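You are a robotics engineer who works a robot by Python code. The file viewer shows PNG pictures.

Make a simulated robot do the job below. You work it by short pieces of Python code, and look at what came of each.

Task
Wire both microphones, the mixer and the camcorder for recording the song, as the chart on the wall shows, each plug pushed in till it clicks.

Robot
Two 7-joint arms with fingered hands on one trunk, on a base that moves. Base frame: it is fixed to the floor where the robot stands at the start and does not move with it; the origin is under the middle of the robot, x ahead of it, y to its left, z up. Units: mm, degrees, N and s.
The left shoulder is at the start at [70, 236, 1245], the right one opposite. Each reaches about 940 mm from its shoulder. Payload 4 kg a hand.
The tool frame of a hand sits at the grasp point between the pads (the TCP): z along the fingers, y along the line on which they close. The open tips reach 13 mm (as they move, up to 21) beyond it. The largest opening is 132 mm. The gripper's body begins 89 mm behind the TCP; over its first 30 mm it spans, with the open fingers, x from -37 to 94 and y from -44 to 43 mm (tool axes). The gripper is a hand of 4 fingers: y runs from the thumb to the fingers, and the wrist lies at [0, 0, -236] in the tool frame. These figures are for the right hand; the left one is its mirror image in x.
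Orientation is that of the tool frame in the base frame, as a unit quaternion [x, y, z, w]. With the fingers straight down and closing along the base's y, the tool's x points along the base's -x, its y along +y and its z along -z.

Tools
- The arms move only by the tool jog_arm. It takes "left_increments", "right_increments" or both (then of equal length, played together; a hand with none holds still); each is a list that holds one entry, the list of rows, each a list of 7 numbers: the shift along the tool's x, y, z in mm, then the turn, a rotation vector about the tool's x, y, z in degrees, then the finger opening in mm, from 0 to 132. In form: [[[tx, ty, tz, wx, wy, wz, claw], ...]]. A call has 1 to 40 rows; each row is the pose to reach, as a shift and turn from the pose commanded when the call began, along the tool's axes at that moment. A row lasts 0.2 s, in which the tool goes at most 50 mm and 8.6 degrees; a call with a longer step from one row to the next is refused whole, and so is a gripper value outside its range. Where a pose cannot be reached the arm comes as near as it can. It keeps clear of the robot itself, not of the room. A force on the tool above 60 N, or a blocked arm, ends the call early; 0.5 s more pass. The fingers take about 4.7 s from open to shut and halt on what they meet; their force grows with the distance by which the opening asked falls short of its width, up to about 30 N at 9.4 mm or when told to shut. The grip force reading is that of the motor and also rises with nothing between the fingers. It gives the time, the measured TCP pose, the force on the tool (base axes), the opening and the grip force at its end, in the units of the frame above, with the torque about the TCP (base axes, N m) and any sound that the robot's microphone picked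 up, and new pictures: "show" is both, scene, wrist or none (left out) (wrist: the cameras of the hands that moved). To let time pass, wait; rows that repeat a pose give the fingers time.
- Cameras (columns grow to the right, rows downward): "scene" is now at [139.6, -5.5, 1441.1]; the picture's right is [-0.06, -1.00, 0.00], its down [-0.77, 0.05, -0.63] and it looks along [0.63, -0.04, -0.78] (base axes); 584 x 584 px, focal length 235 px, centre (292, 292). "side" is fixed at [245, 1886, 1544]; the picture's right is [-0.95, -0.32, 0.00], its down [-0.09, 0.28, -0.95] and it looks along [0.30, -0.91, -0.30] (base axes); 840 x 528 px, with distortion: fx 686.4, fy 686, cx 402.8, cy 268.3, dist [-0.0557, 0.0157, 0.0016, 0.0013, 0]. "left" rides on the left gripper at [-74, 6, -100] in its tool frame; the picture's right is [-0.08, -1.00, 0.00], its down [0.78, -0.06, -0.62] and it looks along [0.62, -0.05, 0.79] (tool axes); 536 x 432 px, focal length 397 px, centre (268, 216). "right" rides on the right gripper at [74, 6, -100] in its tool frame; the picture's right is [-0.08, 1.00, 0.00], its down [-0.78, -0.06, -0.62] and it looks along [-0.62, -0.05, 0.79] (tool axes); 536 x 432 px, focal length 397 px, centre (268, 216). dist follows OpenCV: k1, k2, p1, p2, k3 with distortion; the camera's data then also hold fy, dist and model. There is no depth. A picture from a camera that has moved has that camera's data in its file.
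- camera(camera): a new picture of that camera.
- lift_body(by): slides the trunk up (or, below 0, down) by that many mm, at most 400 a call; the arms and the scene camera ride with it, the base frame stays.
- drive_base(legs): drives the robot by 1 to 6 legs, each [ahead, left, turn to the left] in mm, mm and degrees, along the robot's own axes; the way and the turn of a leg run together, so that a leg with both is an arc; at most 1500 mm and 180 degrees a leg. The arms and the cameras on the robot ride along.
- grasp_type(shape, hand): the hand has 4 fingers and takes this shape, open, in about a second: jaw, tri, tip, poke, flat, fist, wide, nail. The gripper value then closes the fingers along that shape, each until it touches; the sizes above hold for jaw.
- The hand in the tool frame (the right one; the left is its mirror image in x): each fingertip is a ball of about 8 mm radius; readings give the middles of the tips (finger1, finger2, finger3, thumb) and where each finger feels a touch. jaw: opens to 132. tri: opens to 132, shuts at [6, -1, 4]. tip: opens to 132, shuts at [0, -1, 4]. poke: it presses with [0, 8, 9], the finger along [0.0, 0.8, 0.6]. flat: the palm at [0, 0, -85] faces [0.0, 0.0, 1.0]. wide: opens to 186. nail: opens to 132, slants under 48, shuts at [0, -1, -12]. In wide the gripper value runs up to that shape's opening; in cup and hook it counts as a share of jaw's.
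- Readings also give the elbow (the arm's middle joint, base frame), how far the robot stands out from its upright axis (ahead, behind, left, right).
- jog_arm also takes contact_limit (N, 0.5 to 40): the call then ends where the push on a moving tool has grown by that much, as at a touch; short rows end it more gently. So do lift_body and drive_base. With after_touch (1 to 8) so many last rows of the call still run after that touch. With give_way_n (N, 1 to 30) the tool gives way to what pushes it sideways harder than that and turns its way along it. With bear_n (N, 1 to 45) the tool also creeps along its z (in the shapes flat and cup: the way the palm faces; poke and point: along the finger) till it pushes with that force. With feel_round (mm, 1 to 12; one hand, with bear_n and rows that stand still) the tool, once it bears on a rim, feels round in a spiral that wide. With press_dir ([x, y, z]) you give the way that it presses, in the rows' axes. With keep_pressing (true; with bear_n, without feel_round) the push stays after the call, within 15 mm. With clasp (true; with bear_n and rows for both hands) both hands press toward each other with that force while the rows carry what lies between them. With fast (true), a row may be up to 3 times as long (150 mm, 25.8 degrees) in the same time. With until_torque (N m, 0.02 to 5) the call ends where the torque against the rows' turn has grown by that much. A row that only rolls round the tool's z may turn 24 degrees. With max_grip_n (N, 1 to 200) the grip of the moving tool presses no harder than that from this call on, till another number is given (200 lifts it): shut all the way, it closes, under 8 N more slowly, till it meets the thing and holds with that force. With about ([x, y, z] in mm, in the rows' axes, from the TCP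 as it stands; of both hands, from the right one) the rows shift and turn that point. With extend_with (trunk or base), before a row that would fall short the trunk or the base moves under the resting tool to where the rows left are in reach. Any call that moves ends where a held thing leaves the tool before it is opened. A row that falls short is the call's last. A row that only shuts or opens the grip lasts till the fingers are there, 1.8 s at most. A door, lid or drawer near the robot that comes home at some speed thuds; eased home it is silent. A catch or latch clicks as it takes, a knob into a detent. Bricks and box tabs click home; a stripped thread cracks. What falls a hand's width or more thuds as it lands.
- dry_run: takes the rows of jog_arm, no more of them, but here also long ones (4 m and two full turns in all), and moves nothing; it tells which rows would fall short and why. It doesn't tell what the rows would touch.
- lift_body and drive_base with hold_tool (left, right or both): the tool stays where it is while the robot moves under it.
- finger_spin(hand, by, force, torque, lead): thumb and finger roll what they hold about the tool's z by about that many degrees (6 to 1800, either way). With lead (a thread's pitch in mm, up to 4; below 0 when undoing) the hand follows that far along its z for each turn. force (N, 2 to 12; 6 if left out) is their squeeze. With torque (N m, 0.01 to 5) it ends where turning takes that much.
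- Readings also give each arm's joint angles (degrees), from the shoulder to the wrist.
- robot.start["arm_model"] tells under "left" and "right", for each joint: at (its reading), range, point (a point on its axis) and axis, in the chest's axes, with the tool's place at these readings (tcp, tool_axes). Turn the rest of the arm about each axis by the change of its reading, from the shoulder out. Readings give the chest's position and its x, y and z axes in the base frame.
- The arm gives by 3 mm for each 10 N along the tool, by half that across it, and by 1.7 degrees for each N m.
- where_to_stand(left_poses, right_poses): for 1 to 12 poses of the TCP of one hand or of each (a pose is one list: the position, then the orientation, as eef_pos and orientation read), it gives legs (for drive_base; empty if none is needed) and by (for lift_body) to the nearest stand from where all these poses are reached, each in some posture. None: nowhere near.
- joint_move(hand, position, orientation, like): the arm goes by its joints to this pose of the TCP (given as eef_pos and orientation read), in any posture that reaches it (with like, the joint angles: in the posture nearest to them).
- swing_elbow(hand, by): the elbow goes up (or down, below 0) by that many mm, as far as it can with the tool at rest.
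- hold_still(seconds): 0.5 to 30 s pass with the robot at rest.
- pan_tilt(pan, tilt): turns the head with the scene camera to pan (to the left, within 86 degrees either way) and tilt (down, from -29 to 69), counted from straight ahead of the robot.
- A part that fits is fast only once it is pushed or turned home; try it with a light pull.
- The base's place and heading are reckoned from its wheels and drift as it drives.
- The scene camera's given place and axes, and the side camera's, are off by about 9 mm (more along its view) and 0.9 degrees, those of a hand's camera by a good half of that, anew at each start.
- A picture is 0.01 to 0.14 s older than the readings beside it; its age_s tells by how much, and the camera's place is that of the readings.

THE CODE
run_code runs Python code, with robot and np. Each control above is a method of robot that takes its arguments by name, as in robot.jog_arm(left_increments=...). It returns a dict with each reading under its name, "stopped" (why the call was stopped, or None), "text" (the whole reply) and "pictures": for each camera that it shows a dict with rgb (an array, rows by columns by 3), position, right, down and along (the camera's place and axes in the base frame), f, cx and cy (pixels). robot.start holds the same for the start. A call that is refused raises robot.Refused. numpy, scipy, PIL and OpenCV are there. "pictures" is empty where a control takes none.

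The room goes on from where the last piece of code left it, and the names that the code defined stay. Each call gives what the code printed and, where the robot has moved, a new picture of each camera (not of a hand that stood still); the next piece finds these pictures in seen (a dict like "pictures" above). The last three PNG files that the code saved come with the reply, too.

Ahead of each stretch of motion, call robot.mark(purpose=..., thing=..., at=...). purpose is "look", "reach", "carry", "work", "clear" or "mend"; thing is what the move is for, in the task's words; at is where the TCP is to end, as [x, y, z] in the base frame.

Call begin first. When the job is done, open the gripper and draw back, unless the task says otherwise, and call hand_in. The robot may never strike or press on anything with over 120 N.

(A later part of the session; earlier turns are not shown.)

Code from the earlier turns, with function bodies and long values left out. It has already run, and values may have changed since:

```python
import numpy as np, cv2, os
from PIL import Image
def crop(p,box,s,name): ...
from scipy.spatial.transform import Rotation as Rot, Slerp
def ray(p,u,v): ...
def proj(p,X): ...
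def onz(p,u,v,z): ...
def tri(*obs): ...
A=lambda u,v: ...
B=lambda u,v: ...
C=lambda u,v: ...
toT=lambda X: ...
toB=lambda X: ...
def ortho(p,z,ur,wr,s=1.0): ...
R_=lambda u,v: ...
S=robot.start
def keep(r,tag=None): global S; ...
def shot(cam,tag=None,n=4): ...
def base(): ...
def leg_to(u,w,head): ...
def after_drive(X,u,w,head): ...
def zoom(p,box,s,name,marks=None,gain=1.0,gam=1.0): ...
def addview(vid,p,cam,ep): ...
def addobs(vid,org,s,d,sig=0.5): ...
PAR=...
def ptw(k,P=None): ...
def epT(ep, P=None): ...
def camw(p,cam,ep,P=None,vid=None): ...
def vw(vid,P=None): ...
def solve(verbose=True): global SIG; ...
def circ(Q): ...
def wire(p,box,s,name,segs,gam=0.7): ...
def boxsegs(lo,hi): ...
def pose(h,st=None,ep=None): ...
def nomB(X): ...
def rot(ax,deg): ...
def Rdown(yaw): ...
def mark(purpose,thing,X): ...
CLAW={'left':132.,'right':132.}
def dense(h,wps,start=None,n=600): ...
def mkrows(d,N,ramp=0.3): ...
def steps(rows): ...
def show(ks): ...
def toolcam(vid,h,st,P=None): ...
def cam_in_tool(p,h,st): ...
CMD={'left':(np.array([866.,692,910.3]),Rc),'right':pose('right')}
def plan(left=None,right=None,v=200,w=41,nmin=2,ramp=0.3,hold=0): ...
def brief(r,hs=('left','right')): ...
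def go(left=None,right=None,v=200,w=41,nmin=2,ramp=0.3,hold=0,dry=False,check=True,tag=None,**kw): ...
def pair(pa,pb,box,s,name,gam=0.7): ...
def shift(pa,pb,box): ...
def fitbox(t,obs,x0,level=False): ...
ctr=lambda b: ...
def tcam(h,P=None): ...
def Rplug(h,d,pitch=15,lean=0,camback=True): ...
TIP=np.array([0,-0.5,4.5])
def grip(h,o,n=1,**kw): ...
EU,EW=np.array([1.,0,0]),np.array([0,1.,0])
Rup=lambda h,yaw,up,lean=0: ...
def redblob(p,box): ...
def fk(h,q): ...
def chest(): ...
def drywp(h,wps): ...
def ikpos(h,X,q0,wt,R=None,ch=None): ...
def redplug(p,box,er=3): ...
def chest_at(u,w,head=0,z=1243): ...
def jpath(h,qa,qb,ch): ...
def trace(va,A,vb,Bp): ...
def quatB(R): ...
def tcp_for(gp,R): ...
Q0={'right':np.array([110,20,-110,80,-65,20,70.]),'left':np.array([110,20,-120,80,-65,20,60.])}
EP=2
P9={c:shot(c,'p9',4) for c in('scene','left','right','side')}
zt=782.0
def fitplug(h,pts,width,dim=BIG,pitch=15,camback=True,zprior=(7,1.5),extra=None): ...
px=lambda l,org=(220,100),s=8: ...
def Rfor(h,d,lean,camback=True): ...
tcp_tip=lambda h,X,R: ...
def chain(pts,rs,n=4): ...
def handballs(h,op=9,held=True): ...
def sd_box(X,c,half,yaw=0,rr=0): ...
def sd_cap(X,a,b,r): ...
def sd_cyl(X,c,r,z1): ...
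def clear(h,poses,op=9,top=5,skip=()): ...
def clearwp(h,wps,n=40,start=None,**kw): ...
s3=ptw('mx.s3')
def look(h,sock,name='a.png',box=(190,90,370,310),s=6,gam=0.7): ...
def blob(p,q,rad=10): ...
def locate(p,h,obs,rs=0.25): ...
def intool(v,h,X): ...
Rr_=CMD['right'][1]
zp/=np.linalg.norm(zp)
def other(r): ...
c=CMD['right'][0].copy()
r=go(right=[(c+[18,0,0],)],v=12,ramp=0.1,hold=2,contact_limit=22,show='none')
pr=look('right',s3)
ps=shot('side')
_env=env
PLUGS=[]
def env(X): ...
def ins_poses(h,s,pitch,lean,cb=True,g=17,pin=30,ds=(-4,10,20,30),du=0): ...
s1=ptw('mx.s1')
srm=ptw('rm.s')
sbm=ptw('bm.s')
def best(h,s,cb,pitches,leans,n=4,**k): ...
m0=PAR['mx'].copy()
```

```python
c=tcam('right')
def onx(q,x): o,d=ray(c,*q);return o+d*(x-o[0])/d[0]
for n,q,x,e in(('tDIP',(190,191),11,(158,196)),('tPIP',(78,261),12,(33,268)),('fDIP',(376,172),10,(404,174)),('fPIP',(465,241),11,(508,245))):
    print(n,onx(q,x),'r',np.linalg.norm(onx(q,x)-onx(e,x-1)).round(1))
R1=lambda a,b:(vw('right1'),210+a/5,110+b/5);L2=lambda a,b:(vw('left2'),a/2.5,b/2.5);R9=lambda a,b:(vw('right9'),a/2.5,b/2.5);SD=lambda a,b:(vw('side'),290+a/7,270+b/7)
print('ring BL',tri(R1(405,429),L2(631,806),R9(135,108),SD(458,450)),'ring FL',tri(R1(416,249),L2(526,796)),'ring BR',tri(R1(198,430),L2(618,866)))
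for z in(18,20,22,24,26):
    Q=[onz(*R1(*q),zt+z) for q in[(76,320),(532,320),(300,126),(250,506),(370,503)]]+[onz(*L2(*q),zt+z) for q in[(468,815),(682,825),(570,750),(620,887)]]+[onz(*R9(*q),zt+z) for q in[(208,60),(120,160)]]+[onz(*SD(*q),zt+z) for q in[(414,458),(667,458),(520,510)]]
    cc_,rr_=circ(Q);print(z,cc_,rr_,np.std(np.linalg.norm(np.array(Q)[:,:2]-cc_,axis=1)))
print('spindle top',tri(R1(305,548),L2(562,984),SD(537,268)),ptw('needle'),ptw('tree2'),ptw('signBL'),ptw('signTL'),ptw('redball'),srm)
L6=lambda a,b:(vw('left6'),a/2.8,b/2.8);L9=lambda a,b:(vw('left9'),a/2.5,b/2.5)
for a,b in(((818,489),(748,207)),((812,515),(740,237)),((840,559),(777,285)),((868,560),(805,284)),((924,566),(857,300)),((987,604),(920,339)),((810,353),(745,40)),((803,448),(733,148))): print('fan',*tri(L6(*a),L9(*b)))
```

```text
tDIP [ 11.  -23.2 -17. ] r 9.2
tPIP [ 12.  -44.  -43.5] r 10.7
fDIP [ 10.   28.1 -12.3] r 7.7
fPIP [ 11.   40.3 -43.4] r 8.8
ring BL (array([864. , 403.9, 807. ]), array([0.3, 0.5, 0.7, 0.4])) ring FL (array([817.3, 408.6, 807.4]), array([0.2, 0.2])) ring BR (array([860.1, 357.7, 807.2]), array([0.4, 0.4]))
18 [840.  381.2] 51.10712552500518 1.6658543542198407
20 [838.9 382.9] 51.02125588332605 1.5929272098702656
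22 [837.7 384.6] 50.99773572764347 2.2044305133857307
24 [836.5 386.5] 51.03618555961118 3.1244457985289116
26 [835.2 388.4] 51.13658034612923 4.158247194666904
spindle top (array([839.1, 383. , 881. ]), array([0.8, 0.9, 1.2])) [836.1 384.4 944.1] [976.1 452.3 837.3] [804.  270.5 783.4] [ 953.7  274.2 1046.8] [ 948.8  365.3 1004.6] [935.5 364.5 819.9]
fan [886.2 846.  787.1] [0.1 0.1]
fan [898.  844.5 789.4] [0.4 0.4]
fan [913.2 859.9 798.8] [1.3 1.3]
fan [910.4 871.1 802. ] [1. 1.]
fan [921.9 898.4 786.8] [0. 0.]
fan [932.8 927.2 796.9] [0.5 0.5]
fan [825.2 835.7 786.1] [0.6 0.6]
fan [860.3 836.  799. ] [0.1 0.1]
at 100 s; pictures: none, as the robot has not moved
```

```python
SIDEOPEN=True
def handballs(h,op=9,held=True):
    o=(op-9)/2;B={}
    B['finger']=chain([(0,o+11,5),(0,o+28,-12),(0,o*.7+40.5,-43.5),(0,22,-95)],[8,9.5,10.5,10])
    B['thumb']=chain([(0,-o-14,3.5),(0,-o-23.5,-17),(0,-o*.7-44,-43.5),(0,-22,-95)],[9,11,12.5,11])
    for sx in(-1,1):
        B['side%+d'%sx]=chain([(sx*22.5,83,2),(sx*22.5,73,-20),(sx*22.5,58,-48),(sx*22.5,22,-95)],[8,9.5,10.5,10])
        if SIDEOPEN: B['sideopen%+d'%sx]=chain([(sx*22.5,100,-9),(sx*22.5,84,-28),(sx*22.5,63,-51)],[8,9.5,10.5])
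    B['palm']=[(np.array([x,y,z]),r) for x,y,z,r in[(0,12,-118,33),(0,-12,-118,33),(12,15,-112,27),(-12,15,-112,27),(10,-15,-115,27),(-10,-15,-115,27),(0,0,-145,36),(-40,-10,-115,13),(-40,-10,-133,13)]]
    B['cam']=[(np.array([81,6,-109]),19),(np.array([60,6,-116]),9),(np.array([45,6,-120]),9)]
    B['wrist']=[(np.array([0,0,z]),r) for z,r in[(-160,34),(-180,33),(-200,33),(-236,44)]]
    m=np.array([1 if h=='right' else -1,1,1]);return [(k,c*m,r) for k,l in B.items() for c,r in l]
def env(X):
    E=_env(X);n=np.array([839,383.]);E['disc']=sd_cyl(X,n,51,zt+20);E['spindle']=sd_cyl(X,n,6,zt+100);E['needle']=sd_cyl(X,n+[-1,0],3,zt+163)
    E['rings']=np.min([sd_cyl(X,np.array(c),15,zt+26) for c in([864,404],[817,408.5],[860,358],[813,362])],0)
    E['fan']=np.minimum(sd_cyl(X,np.array([845,922]),90,zt+21),sd_cyl(X,np.array([845,922]),12,zt+45))
    for k in PLUGS: s=ptw(k);E['plug '+k]=sd_cap(X,s,s-[34,0,0],7)
    return E
print('L rm');best('left',srm,True,range(-10,31,5),range(10,61,5),g=15,n=6)
print('L rm front');best('left',srm,False,range(-10,31,5),range(-50,30,5),g=15,n=2)
print('R rm');best('right',srm,True,range(-10,31,5),range(-50,30,5),g=15,n=2)
print('R rm front');best('right',srm,False,range(-10,31,5),range(0,60,5),g=15,n=4)
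print('R bm');best('right',sbm,True,range(-10,31,5),range(-40,16,5),g=16)
print('L bm');best('left',sbm,True,range(-10,31,5),range(0,50,5),g=16)
print('L mx1 cam front');best('left',s1,False,range(-10,31,5),range(-50,-19,5),g=16)
so=ptw('mx.sOUT');sm=ptw('cc2.sMIC')
for n,s in(('OUT',so),('MIC',sm)):
    for h,ls in(('left',range(0,55,5)),('right',range(-55,0,5))): print(h,n);best(h,s,True,range(-5,31,5),ls,g=17,pin=14,ds=(-5,5,14),n=2)
```

```text
L rm
  pitch 5 lean 35 [(1.1, 'disc', 'thumb', 0), (4.5, 'rings', 'thumb', 0), (5.2, 'sign', 'sideopen+1', 0)]
  pitch 0 lean 35 [(1.1, 'disc', 'thumb', 0), (3.4, 'rm', 'thumb', 3), (5.3, 'rings', 'thumb', 0)]
  pitch 0 lean 30 [(1.0, 'sign', 'sideopen+1', 0), (2.4, 'disc', 'thumb', 0), (3.3, 'rm', 'thumb', 3)]
  pitch 5 lean 30 [(0.9, 'sign', 'sideopen+1', 0), (2.4, 'disc', 'thumb', 0), (5.8, 'rm', 'thumb', 3)]
  pitch 0 lean 25 [(0.7, 'sign', 'sideopen+1', 0), (1.6, 'needle', 'cam', 3), (3.3, 'rm', 'thumb', 3)]
  pitch -5 lean 35 [(0.7, 'rm', 'thumb', 3), (1.1, 'disc', 'thumb', 0), (6.1, 'rings', 'thumb', 0)]
L rm front
  pitch 5 lean -15 [(6.1, 'rmball', 'wrist', 3), (6.2, 'rm', 'thumb', 3), (6.5, 'needle', 'side-1', 0)]
  pitch -5 lean 20 [(2.2, 'rm', 'thumb', 3), (2.6, 'table', 'side+1', 0), (5.1, 'disc', 'finger', 0)]
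R rm
  pitch 5 lean -15 [(6.1, 'rmball', 'wrist', 3), (6.2, 'rm', 'thumb', 3), (6.5, 'needle', 'side+1', 0)]
  pitch 0 lean 20 [(4.2, 'rm', 'thumb', 3), (4.5, 'table', 'side-1', 0), (5.1, 'disc', 'finger', 0)]
R rm front
  pitch 5 lean 35 [(1.1, 'disc', 'thumb', 0), (4.5, 'rings', 'thumb', 0), (5.2, 'sign', 'sideopen-1', 0)]
  pitch 0 lean 35 [(1.1, 'disc', 'thumb', 0), (3.4, 'rm', 'thumb', 3), (5.3, 'rings', 'thumb', 0)]
  pitch 0 lean 30 [(1.0, 'sign', 'sideopen-1', 0), (2.4, 'disc', 'thumb', 0), (3.3, 'rm', 'thumb', 3)]
  pitch 5 lean 30 [(0.9, 'sign', 'sideopen-1', 0), (2.4, 'disc', 'thumb', 0), (5.8, 'rm', 'thumb', 3)]
R bm
  pitch 10 lean -10 [(6.7, 'cc', 'thumb', 0), (7.4, 'bm', 'thumb', 3), (9.7, 'bmball', 'wrist', 3)]
  pitch 5 lean -15 [(6.3, 'bmball', 'wrist', 3), (7.0, 'bm', 'thumb', 3), (9.9, 'cc', 'thumb', 0)]
  pitch 10 lean -15 [(5.7, 'cc', 'thumb', 0), (7.4, 'bm', 'thumb', 3), (8.8, 'cambody', 'palm', 0)]
  pitch 10 lean -20 [(5.6, 'cc', 'thumb', 0), (5.9, 'cambody', 'palm', 0), (7.4, 'bm', 'thumb', 3)]
L bm
  pitch 15 lean 40 [(7.6, 'bm', 'thumb', 3), (7.9, 'fan', 'thumb', 0), (10.5, 'cc', 'side+1', 0)]
  pitch 10 lean 40 [(7.4, 'bm', 'thumb', 3), (8.6, 'fan', 'thumb', 0), (11.9, 'cc', 'side+1', 0)]
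  pitch 20 lean 40 [(7.1, 'fan', 'thumb', 0), (7.8, 'bm', 'thumb', 3), (9.2, 'cc', 'side+1', 0)]
  pitch 5 lean 40 [(7.0, 'bm', 'thumb', 3), (9.4, 'fan', 'thumb', 0), (13.4, 'cc', 'side+1', 0)]
L mx1 cam front
  pitch 10 lean -35 [(7.4, 'lens', 'palm', 0), (7.5, 'mx', 'thumb', 3), (9.4, 'plug mx.s3', 'thumb', 3)]
  pitch 5 lean -35 [(7.1, 'mx', 'thumb', 3), (9.3, 'plug mx.s3', 'thumb', 2), (10.2, 'bm', 'side+1', 3)]
  pitch 10 lean -40 [(6.3, 'plug mx.s3', 'thumb', 3), (7.5, 'mx', 'thumb', 3), (10.3, 'lens', 'palm', 0)]
  pitch 5 lean -40 [(6.1, 'plug mx.s3', 'thumb', 2), (7.1, 'mx', 'thumb', 3), (16.5, 'bm', 'side+1', 3)]
left OUT
  pitch 30 lean 30 [(9.0, 'mx', 'thumb', 2), (18.7, 'rm', 'sideopen+1', 2), (19.5, 'lens', 'wrist', 0)]
  pitch 30 lean 25 [(9.0, 'mx', 'thumb', 2), (10.6, 'rm', 'sideopen+1', 2), (18.8, 'tree2', 'side+1', 2)]
right OUT
  pitch 30 lean -25 [(6.0, 'mx', 'side-1', 2), (6.3, 'tree2', 'thumb', 2), (18.1, 'knobs', 'side-1', 2)]
  pitch 30 lean -30 [(4.8, 'tree2', 'thumb', 2), (9.1, 'mx', 'thumb', 2), (16.4, 'knobs', 'side-1', 2)]
left MIC
  pitch 10 lean 25 [(5.5, 'cups', 'finger', 0), (6.8, 'carousel', 'thumb', 0), (8.7, 'cc', 'thumb', 2)]
  pitch 15 lean 25 [(5.5, 'cups', 'finger', 0), (6.7, 'carousel', 'thumb', 0), (8.9, 'cc', 'thumb', 2)]
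right MIC
  pitch -5 lean -35 [(-5.1, 'cups', 'thumb', 0), (3.4, 'cc', 'thumb', 2), (4.1, 'carousel', 'thumb', 0)]
  pitch -5 lean -30 [(-5.3, 'cups', 'thumb', 0), (0.8, 'cc', 'side-1', 2), (3.0, 'post2', 'cam', 0)]
at 100 s; pictures: none, as the robot has not moved
```

```python
c=CMD['right'][0].copy();m0=pose('right')[0];pr0=pr
r=go(right=[(c+[-4.5,0,0],)],v=15,hold=2,show='none');other(r);print(pose('right')[0]-m0)
pr=shot('right');print('panel shift px',shift(pr0,pr,(295,240,340,282)),'plug',shift(pr0,pr,(262,140,298,200)))
```

```text
t 100.4 stopped: None {'right_touch': [None, [-0.1, 6.7, 4.7], None, [-0.1, -6.6, 2.6]]}
  right [963.4 618.1 825.1] cmd [965.  617.8 825.5] F [-3.6 -0.3  0.1] T [-5. 30. 20.] open 10.9 grip 30.4 q [84.4, 24.6, -112.1, 84.3, -28.6, 1.1, 63.6]
[]
[-0.5 -0.3  0.4]
panel shift px ([-0.06, -0.85], 0.99) plug ([-0.21, 0.75], 0.97)
at 100 s; pictures: scene, side
```

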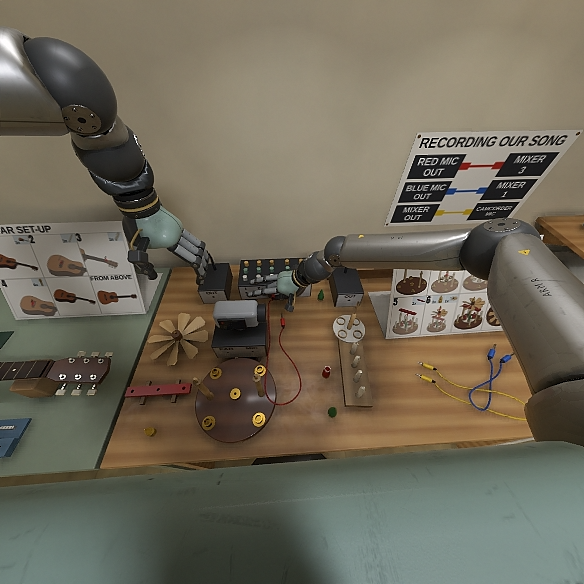

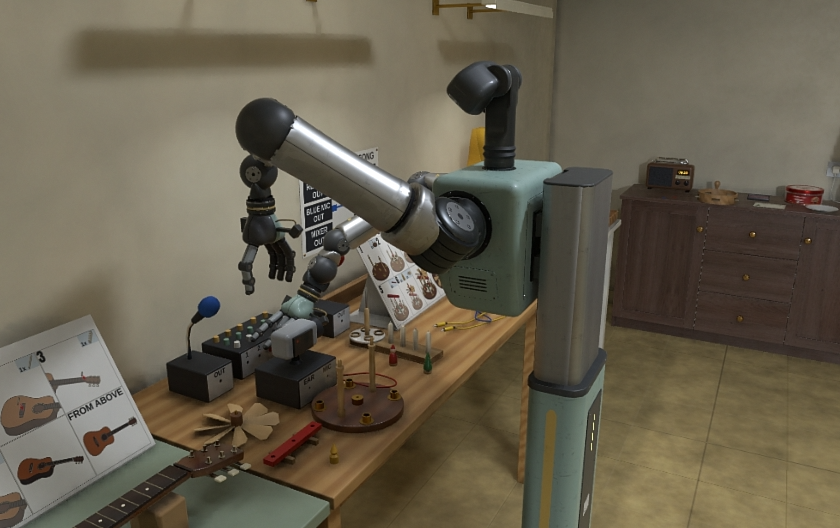

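```python
c=CMD['right'][0].copy()
r=go(right=[(c+[-3.8,0,0],)],v=15,hold=2,show='none');other(r);print(pose('right')[0]-m0)
pr=shot('right');print('panel shift px',shift(pr0,pr,(295,240,340,282)),'plug',shift(pr0,pr,(262,140,298,200)))
def orth(p,cam,z,ur,wr,s,name,ep=None):
    v=camw(p,cam,EP if ep is None else ep);Image.fromarray(ortho({**v,**{k:toB(v[k]) for k in('position','right','down','along')}},z,ur,wr,s)).save(name)
orth(P9['scene'],'scene',zt+6,(520,800),(-140,280),3.2,'a.png')
print('rA',onz(vw('right9'),637/2.5,104/2.5,zt+6.7),onz(vw('right9'),639/2.5,128/2.5,zt+6.7),onz(vw('right9'),647/2.5,238/2.5,zt+6.7))
for b in((340,590),(340,680),(350,720)):
    for k,h,g,R,q0 in(('L mx1','left',[972,711,820],Rplug('left',EU,7,-35,False),[120,10,-120,70,-80,50,-110]),('R bm','right',[960,820,820],Rplug('right',EU,8,-12),Q0['right']),('R bm2','right',[900,820,1000],Rplug('right',EU,8,-12),Q0['right'])):
        X=tcp_for(g,R);q,Xs,Rs=ikpos(h,X,np.array(q0,float),np.full(7,.01),R,chest_at(b[0],b[1],0));print(b,k,q,round(np.linalg.norm(Xs-X),1),np.degrees(Rot.from_matrix(Rs@R.T).magnitude()).round(1))
```

```text
t 101.3 stopped: None {'right_touch': [None, [0.3, 7.5, 4.1], None, [-0.2, -7.9, 2.1]]}
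  right [962.5 619.4 825.7] cmd [961.2 617.8 825.5] F [ 2.7 -0.4 -0.1] T [-21.   6.   0.] open 10.8 grip 30.8 q [84.4, 24.9, -112.0, 84.9, -28.5, 0.5, 63.7]
[]
[-1.4  1.1  1. ]
panel shift px ([-0.25, -0.67], 0.98) plug ([-0.28, 1.39], 0.94)
rA [857.7 585.8 788.7] [867.5 587.2 788.7] [918.1 593.9 788.7]
(340, 590) L mx1 [  86.3  -21.7 -147.    35.7  -80.1   18.4 -123.6] 0.0 0.0
(340, 590) R bm [  81.8  -23.  -108.4   33.8  -55.5    6.6   62.5] 10.1 5.3
(340, 590) R bm2 [ 108.2  -21.  -108.3   54.5  -64.9   22.9   82.5] 0.0 0.0
(340, 680) L mx1 [  83.6  -23.  -126.6   31.9  -84.    -0.2 -126. ] 11.3 7.9
(340, 680) R bm [  89.   -13.  -118.5   49.8  -52.5   14.1   71.3] 0.0 0.0
(340, 680) R bm2 [ 108.2   -3.6 -104.7   75.8  -65.5   15.5   84.3] 0.0 0.0
(350, 720) L mx1 [  83.8  -23.  -120.6   35.3  -84.    -4.9 -123.3] 15.6 11.3
(350, 720) R bm [  90.2   -4.2 -115.9   62.   -52.7    8.7   72. ] 0.0 0.0
(350, 720) R bm2 [ 108.7    3.7 -104.1   85.2  -65.4   13.3   85.8] 0.0 0.0
at 101 s; pictures: scene, side, a.png
```

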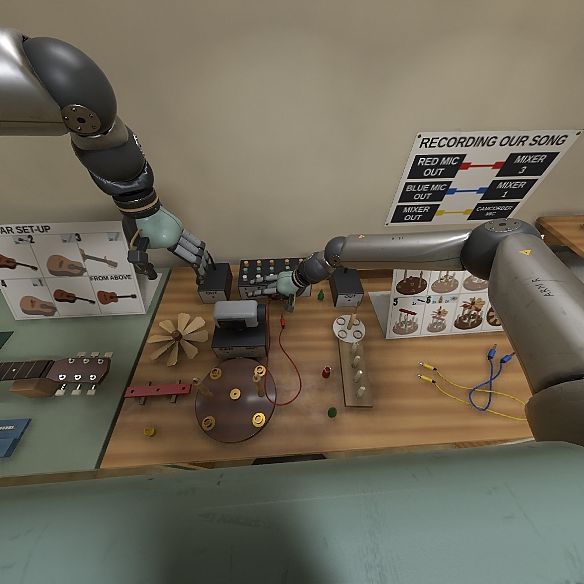

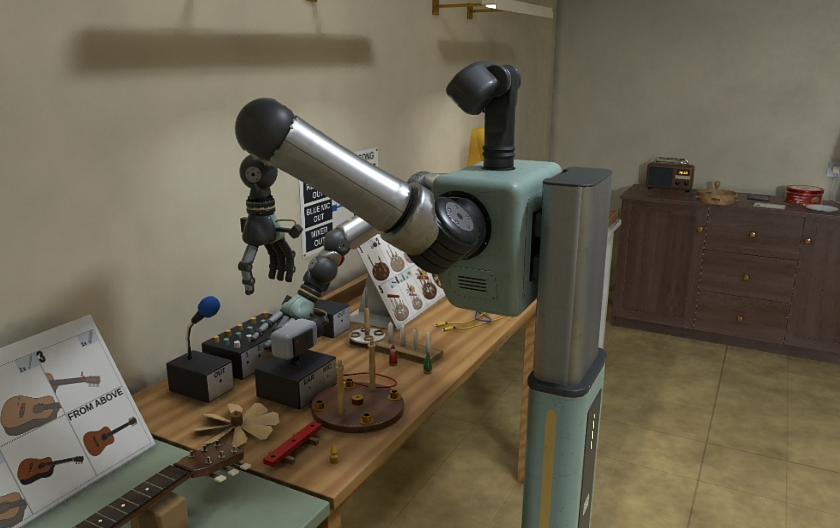

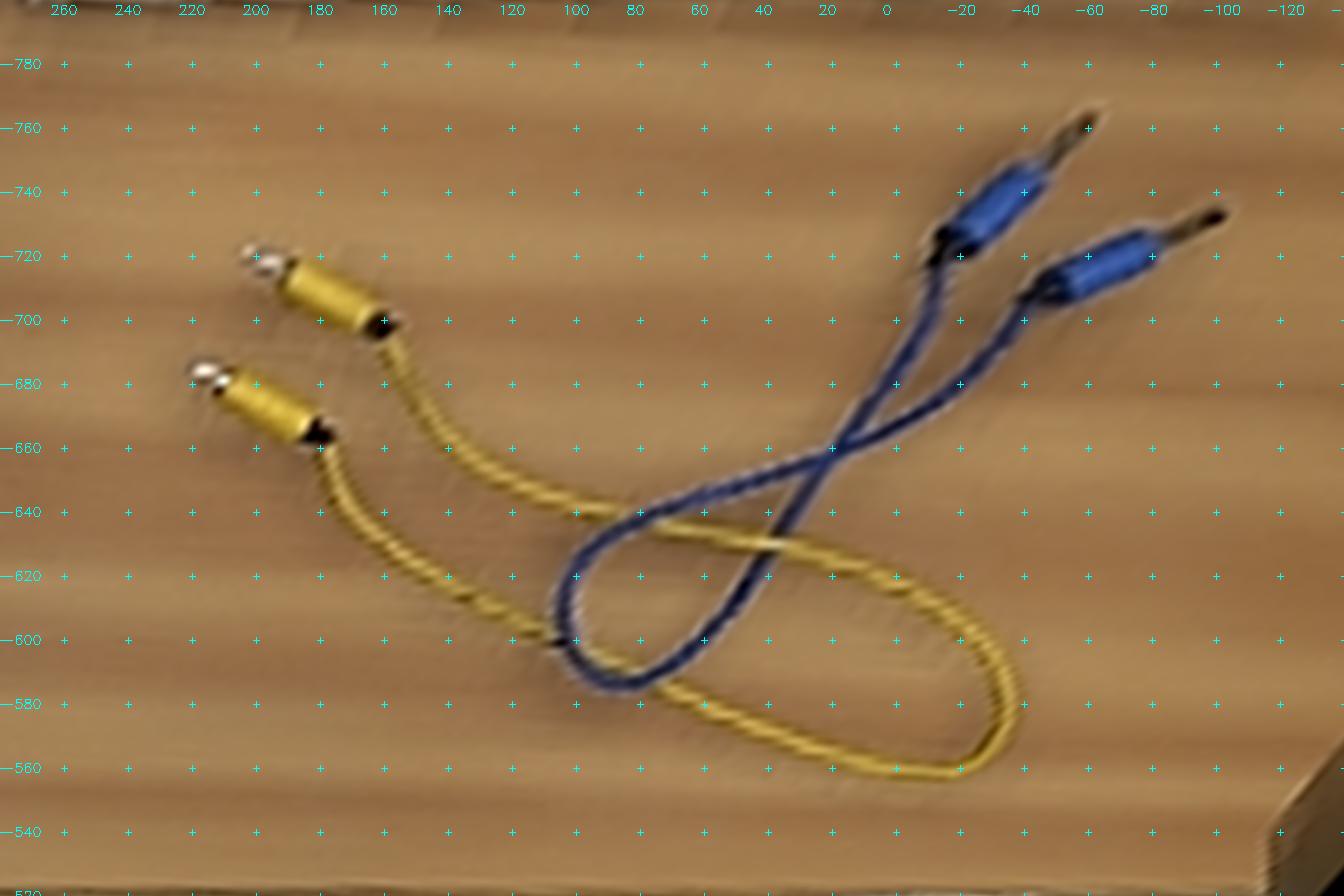

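```python
dirv=lambda yaw:np.array([np.cos(np.radians(yaw)),np.sin(np.radians(yaw)),0])
c=CMD['right'][0].copy();Rr_=CMD['right'][1]
Rb1=Rplug('right',dirv(-62),8);gb1=np.array([716,-62,zt+8.7])
wr=[(c-35*Rr_[:,2],Rr_,20),([905,545,930],rot(EU,-12)@Rr_),([790,430,1020],Rplug('right',dirv(-15),12,-8)),([715,100,980],Rplug('right',dirv(-50),8)),(gb1-Rb1@TIP+[-3,0,35],Rb1)]
print(clearwp('right',wr,op=20,n=80))
RA=Rplug('left',dirv(4),3);gA=np.array([878,588.6,zt+8.7])
wl=[([840,760,1075],rot(EW,-1)@Rdown(1),64),([868,590,1020],RA,64),(gA+[1,-24,60]-RA@TIP,RA,64)]
print(clearwp('left',wl,op=64))
go(left=wl,right=wr,dry=True)
mark('clear','red lead plug in mixer 3',wr[-1][0])
r=go(right=[(c+[1.5,0,0],None,20)],nmin=3,show='none')
r=keep(robot.grasp_type(shape='tip',hand='left'));CLAW['left']=r['left_gripper_width'];print(r['left_gripper_width'],r['right_gripper_width'])
mark('reach','second red plug',gA)
r=go(left=wl,right=wr,v=235,ramp=0.25,show='none');other(r)
P10={c:shot(c,'p10',3) for c in('scene','left','right')};S10=dict(S)
zoom(P10['left'],(0,0,536,432),2.8,'a.png',gam=0.7);zoom(P10['right'],(0,0,536,432),2.8,'b.png',gam=0.7)
```

```text
[(2.6, 'plug mx.s3', 'thumb', 0), (13.7, 'mx', 'side-1', 0), (20.3, 'sign', 'sideopen-1', 79), (20.8, 'table', 'thumb', 0), (23.6, 'knobs', 'side-1', 0)]
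[(8.6, 'lens', 'thumb', 37), (19.0, 'cc', 'thumb', 39), (21.1, 'cambody', 'thumb', 36), (57.2, 'rm', 'sideopen-1', 39), (60.2, 'table', 'finger', 39)]
['right hand would fall short: row 18, 19, 20, 21, 22, 23, 24, 25, 26, 27, 28, 29 (row 18: joint 3, 5 at its end (1 is at the shoulder); short by 19.0 mm and 2.0 degrees; another posture of the arm reaches the last pose; with extend_with the robot looks for a place from which the rows are in reach)']
t 103.2 stopped: None {}
  right [960.9 618.4 826. ] cmd [962.7 617.8 825.5] F [-0.3 -1.  -0.4] T [-14. -33.   0.] open 20.1 grip 0.0 q [84.4, 24.9, -112.0, 84.9, -28.6, 0.6, 63.7]
129.1 20.1
Traceback (most recent call last):
  File "code62", line 15, in <module>
    r=go(left=wl,right=wr,v=235,ramp=0.25,show='none');other(r)
  File "code13", line 24, in go
    if 'every row is in reach' not in t: raise RuntimeError(t)
                                         ^^^^^^^^^^^^^^^^^^^^^
RuntimeError: right hand would fall short: row 15, 16, 17, 18, 19, 20, 21, 22, 23, 24 (row 15: joint 3, 5 at its end (1 is at the shoulder); short by 16.0 mm and 2.0 degrees; another posture of the arm reaches the last pose; with extend_with the robot looks for a place from which the rows are in reach)
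left fingertips at the last pose, as now bent (base frame): [[934.0, 304.0, 866.0], [960.0, 328.0, 851.0], [980.0, 302.0, 865.0], [974.0, 475.0, 852.0]]
right fingertips at the last pose, as now bent (base frame): [[789.0, -131.0, 839.0], [716.0, -182.0, 825.0], [803.0, -174.0, 845.0], [681.0, -193.0, 827.0]]
at 104 s; pictures: scene, right, left, side
```

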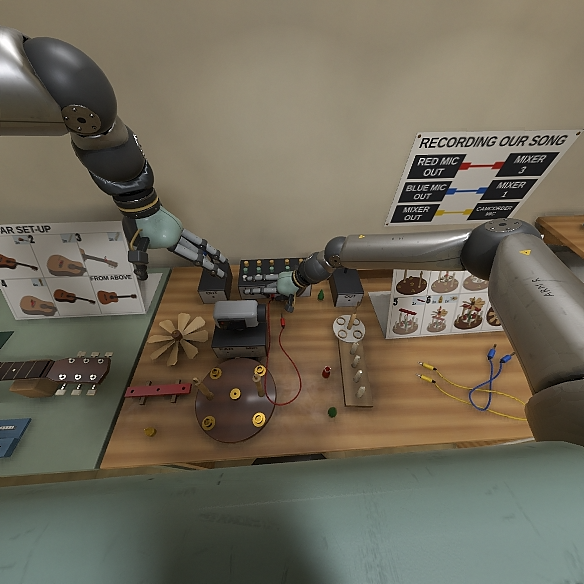

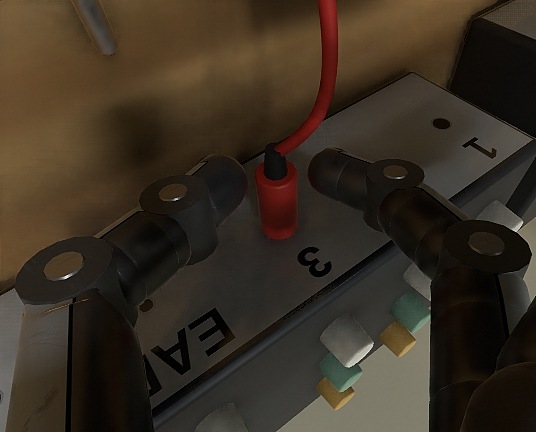

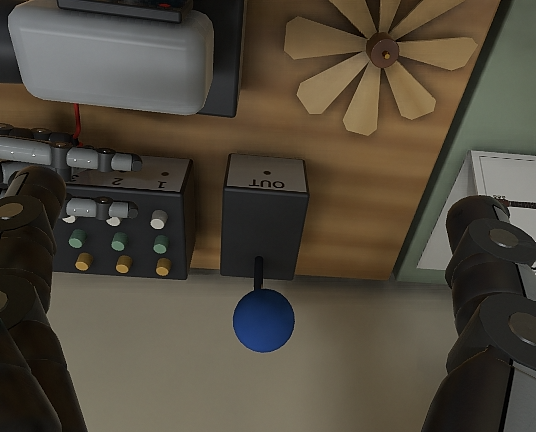

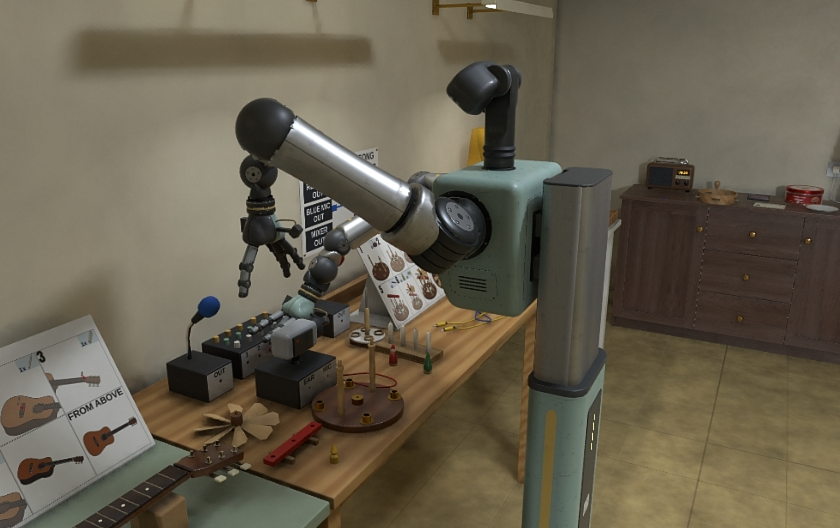

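```python
Xb=gb1-Rb1@TIP
for q1 in(70,85,100,115,130):
    q,Xs,Rs=ikpos('right',Xb,np.array([q1,80,-130,100,-60,10,120.]),np.array([.3,.01,.01,.01,.01,.01,.01]),Rb1);print(q,np.linalg.norm(Xs-Xb).round(1))
c=CMD['right'][0].copy()
def wr_(z1,z2,l1,l2,u2=715): return [(c-35*Rr_[:,2],Rr_,20),([905,545,930],rot(EU,-6)@Rr_),([770,470,z1],Rplug('right',dirv(-5),15,l1)),([u2,200,z2],Rplug('right',dirv(-25),10,l2)),(Xb+[-3,0,35],Rb1)]
for a in((980,900,-25,-20),(960,880,-25,-10),(980,900,-30,-30),(980,900,-20,0)):
    w_=wr_(*a);print(a,drywp('right',w_),clearwp('right',w_,op=20,n=80,top=4))
```

```text
[ 70.   88.9 -95.5  86.9 -60.6  -6.   60.3] 0.0
[  85.    88.8 -110.9   87.   -60.3   -5.7   60.5] 0.0
[ 100.    88.6 -126.3   87.   -59.8   -5.4   60.8] 0.0
[ 115.    88.2 -142.    87.2  -59.2   -5.    61.2] 0.0
[ 119.9   88.2 -147.    87.3  -59.    -4.9   61.3] 0.3
(980, 900, -25, -20) ['right hand would fall short: row 18, 19 (row 18: joint 4, 5 at its end (1 is at the shoulder); short by 11.0 mm and 1.0 degrees; another posture of the arm reaches the last pose; with extend_with the robot looks for a place from which the rows are in reach)'] [(2.6, 'plug mx.s3', 'thumb', 0), (13.3, 'mx', 'side-1', 0), (20.3, 'sign', 'sideopen-1', 79), (20.8, 'table', 'thumb', 0)]
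(960, 880, -25, -10) ['every row is in reach'] [(2.6, 'plug mx.s3', 'thumb', 0), (13.3, 'mx', 'side-1', 0), (20.3, 'sign', 'sideopen-1', 79), (20.8, 'table', 'thumb', 0)]
(980, 900, -30, -30) ['every row is in reach'] [(2.6, 'plug mx.s3', 'thumb', 0), (13.3, 'mx', 'side-1', 0), (20.3, 'sign', 'sideopen-1', 79), (20.8, 'table', 'thumb', 0)]
(980, 900, -20, 0) ['every row is in reach'] [(2.6, 'plug mx.s3', 'thumb', 0), (13.3, 'mx', 'side-1', 0), (20.3, 'sign', 'sideopen-1', 79), (20.8, 'table', 'thumb', 0)]
at 104 s; pictures: scene, side
```

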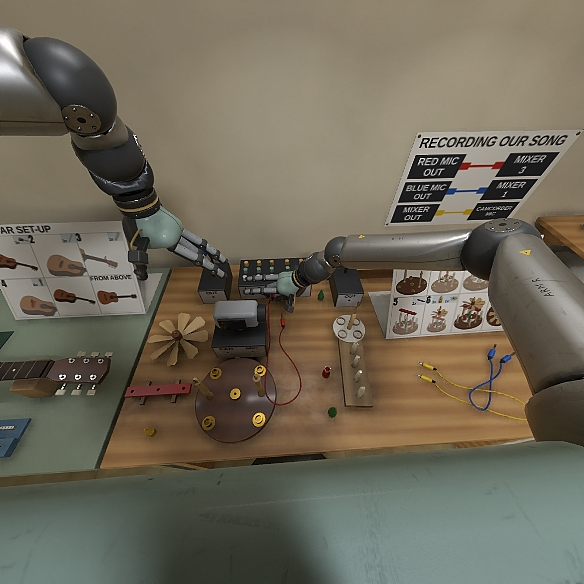

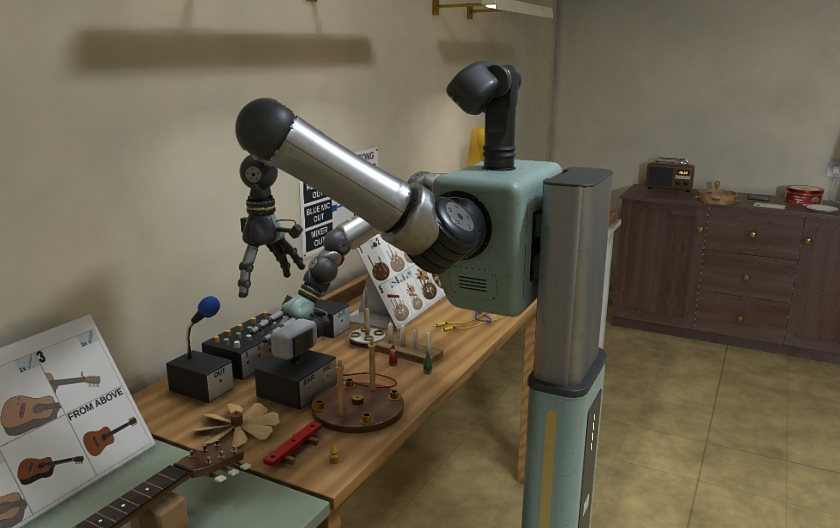

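```python
wr=[(c-35*Rr_[:,2],Rr_,20),([905,545,925],rot(EU,-6)@Rr_),([775,470,960],Rplug('right',dirv(-5),15,-25)),([715,140,890],Rplug('right',dirv(-35),8,-8))]
print(clearwp('right',wr,op=20,n=80))
mark('reach','second red plug',gA)
r=go(left=wl,right=wr,v=220,ramp=0.25,show='none');other(r)
P10={c:shot(c,'p10',3) for c in('scene','left','right')};S10=dict(S)
zoom(P10['left'],(0,0,536,432),2.8,'a.png',gam=0.7);print(r['left_fingertips'])
```

```text
[(2.6, 'plug mx.s3', 'thumb', 0), (13.3, 'mx', 'side-1', 0), (20.8, 'table', 'thumb', 0), (22.2, 'knobs', 'side-1', 0), (33.7, 'lens', 'side+1', 17)]
t 108.9 stopped: None {}
  left [880.2 563.6 855.6] cmd [878.8 564.1 855.2] F [-0.4  0.9 -0.2] T [-51.   1.  20.] open 63.6 grip 0.1 q [102.9, -1.5, -123.5, 82.6, -57.7, 13.7, 88.8]
  right [712.6 141.9 890.2] cmd [715. 140. 890.] F [ 0.5  0.3 -0.3] T [ -8. -12.  10.] open 21.1 grip 0.1 q [109.9, 97.2, -116.6, 126.5, -75.1, -9.8, 64.1]
[]
[[-23.0, 103.3, -12.6], [0.5, 39.1, 5.2], [23.2, 103.1, -12.4], [0.7, -41.8, 3.6]]
at 109 s; pictures: scene, right, left, side, a.png
```

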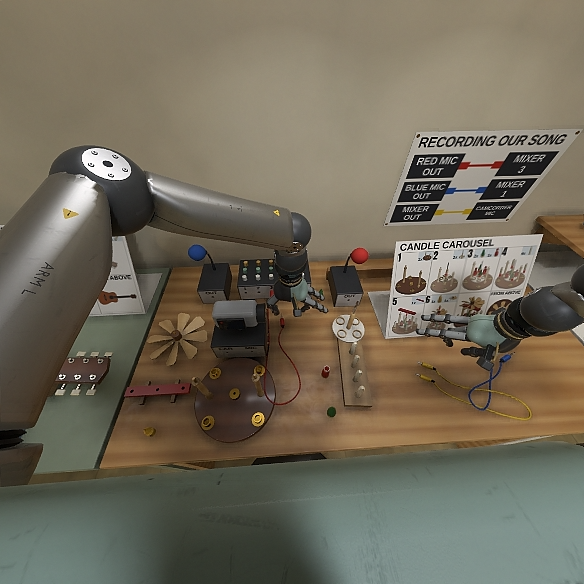

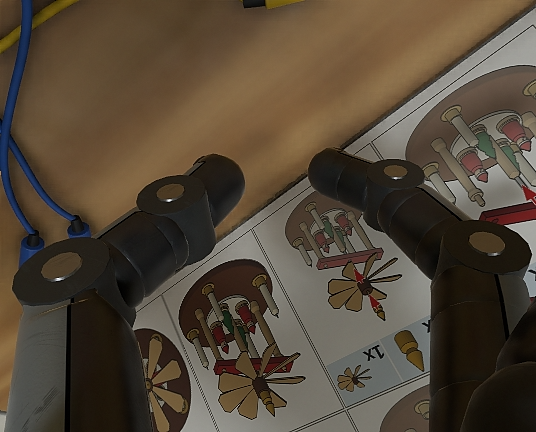

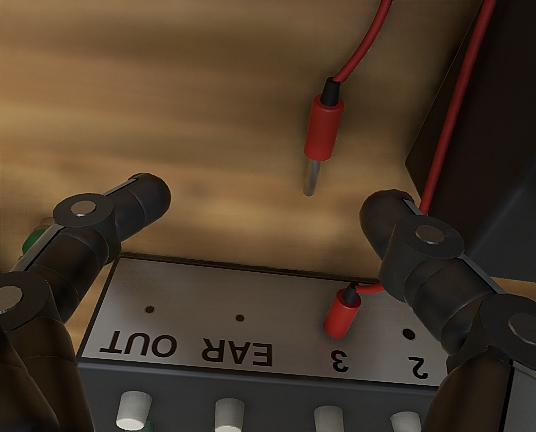

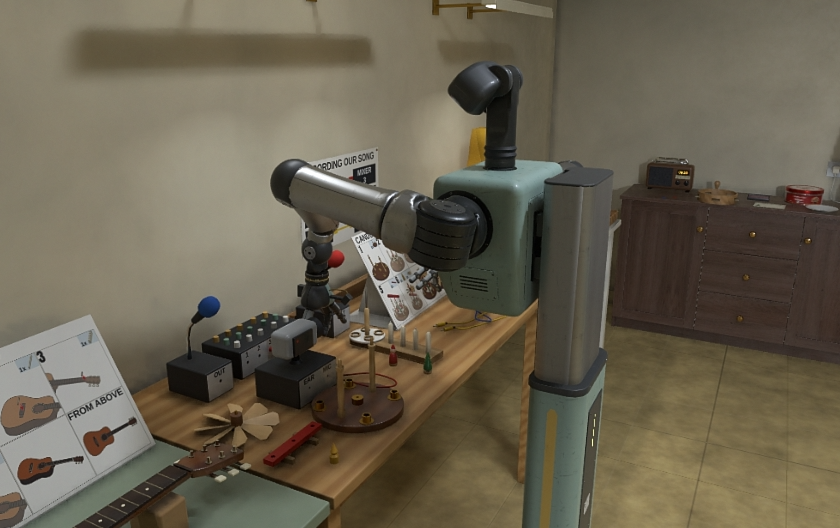

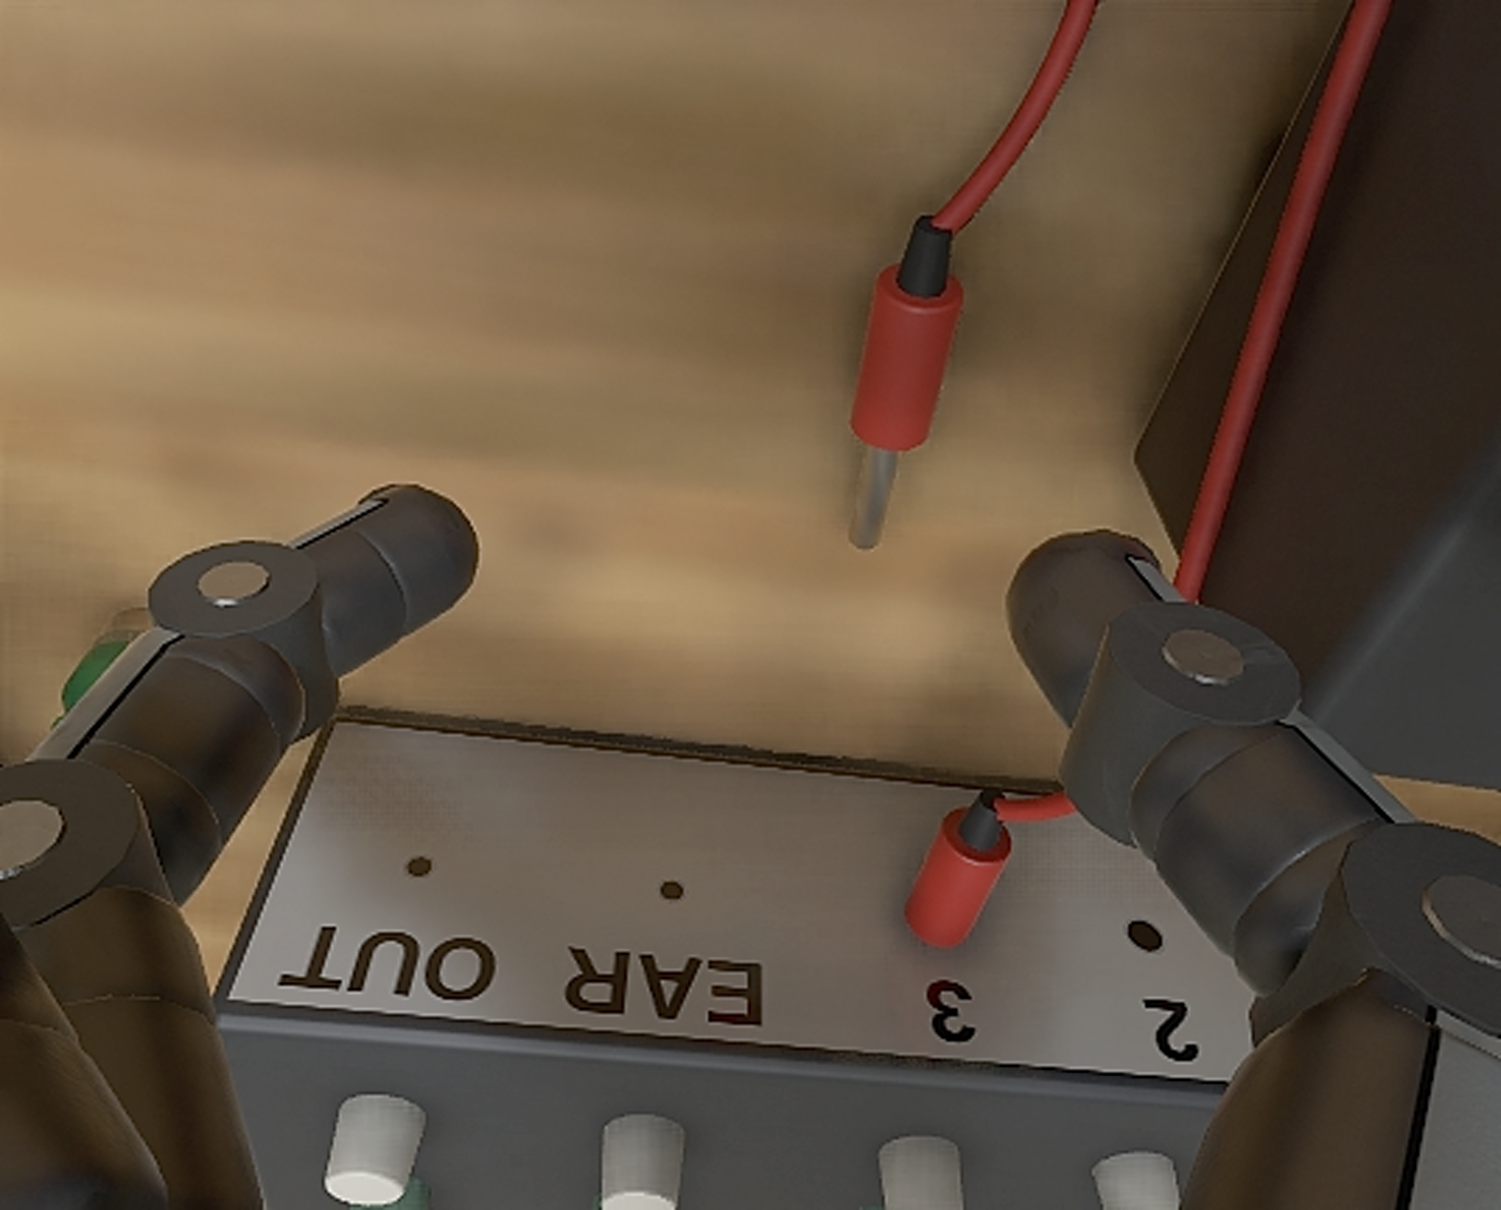

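```python
pl=P10['left']
ob={'mx.sEAR':blob(pl,(240,318),7),'mx.sOUT':blob(pl,(149,309),7),'mx.s2':blob(pl,(409,334),10),'cc2.BRb':(1132/2.8,458/2.8,2),'mx.FRb':(330/2.8,712/2.8,2)}
v=locate(pl,'left',ob)
def truepose(v,h):
    c=tcam(h);Rv=np.stack([v[k] for k in('right','down','along')],1);Rc_=np.stack([c[k] for k in('right','down','along')],1);R=Rv@Rc_.T;return v['position']-R@c['position'],R
tp=truepose(v,'left');print('true tcp',tp[0],'cmd',CMD['left'][0])
def ontable(v,l,s=2.8,r=6.75,org=(0,0)):
    Q=np.array([onz(v,org[0]+a/s,org[1]+b/s,PAR['zt'][0]+r) for a,b in l]);d=Q[-1]-Q[0];print(Q.tolist().__repr__() if 0 else Q,np.linalg.norm(np.diff(Q,axis=0),axis=1),'yaw %.1f'%np.degrees(np.arctan2(d[1],d[0])));return Q[1],d/np.linalg.norm(d)
rear,d=ontable(v,[(934,222),(920,288),(865,538)])
c=tcam('left')
for n,q,x in(('tDIP',(1204,656),-11),('tPIP',(1488,918),-12),('fDIP',(234,582),-10)): print(n,onx(np.array(q)/2.8,x))
print(proj(c,[[0,39.3,5],[0,-41.6,3.8]])*2.8)
print('corner',ptw('cc2.BRb'))
```

```text
camera offset [ 3.4 -1.2 -3.5 -0.2  0.  -0.2] +- [0.5 0.2 0.4] res [[0.8, 0.1], [-0.4, -0.0], [-0.4, -0.1], [1.7, 0.6], [-1.4, 0.3]]
true tcp [881.6 564.6 853.4] cmd [878.8 564.1 855.2]
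[[857.9 588.9 789.1]
 [868.3 589.5 789.1]
 [917.3 591.7 789.1]] [10.5 49. ] yaw 2.7
tDIP [-11.  -45.6 -17.8]
tPIP [-12.  -57.7 -49.3]
fDIP [-10.   50.9 -15.8]
[[ 414.5  552.4]
 [1084.8  607.2]]
corner [897.1 637.9 782.4]
at 109 s; pictures: none, as the robot has not moved
```

```python
off=CMD['left'][0]-tp[0]     # command minus true
RA=Rplug('left',dirv(0),9);gA=np.array([877,566,zt+9.0])
X=gA-RA@TIP*[1,0,1]+off;print(X)
r=go(left=[(X+[0,0,25],RA,64),(X+[0,0,6],RA,64)],v=90,show='none')
r=go(left=[(X+[0,0,-4],RA,64)],v=12,ramp=0.05,contact_limit=2.5,show='none')
c0=CMD['left'][0].copy();R0=CMD['left'][1]
rows=[[*(R0.T@np.array([0,9*max(0,(k-1))/7,0.7])),0,0,0,max(24,64-6*k)] for k in range(1,9)]
r=keep(robot.jog_arm(left_increments=[rows],max_grip_n=15));CLAW['left']=24;CMD['left']=(c0+[0,9,0.7],R0);brief(r,['left'])
pl=shot('left');zoom(pl,(170,90,400,310),6,'a.png',gam=0.7)
```

```text
[873.5 565.5 797.2]
t 110.1 stopped: None {}
  left [874.7 565.8 803.8] cmd [873.5 565.5 803.2] F [ 0.2 -0.3  0. ] T [-62.  60.   0.] open 63.6 grip 0.1 q [98.3, -2.1, -126.6, 85.7, -53.6, 1.6, 88.3]
t 111.9 stopped: stopped in row 5 (left hand): the force on the tool changed by as much as was asked; the commanded pose now lies on the row's line, as far along as the tool got {'stopped in row 5 (left hand)': "the force on the tool changed by as much as was asked; the commanded pose now lies on the row's line, as far along as the tool got"}
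  left [875.3 565.3 796.3] cmd [875.3 565.3 796.3] F [ 0.3  0.6 -0.1] T [-59. -11. -20.] open 63.8 grip 0.0 q [97.5, -2.6, -127.7, 84.8, -52.5, 1.3, 88.1]
t 114.3 stopped: None {'left_touch': [None, [-2.9, 3.0, 6.0], None, [-0.1, -9.5, 5.3]]}
  left [875.8 575.8 795.7] cmd [875.3 574.3 797. ] F [-0.3 -0.2  0.1] T [-20.  -4.   0.] open 21.3 grip 0.1 q [97.7, -1.2, -127.8, 86.0, -52.3, 0.8, 87.8]
at 114 s; pictures: scene, left, side, a.png
```

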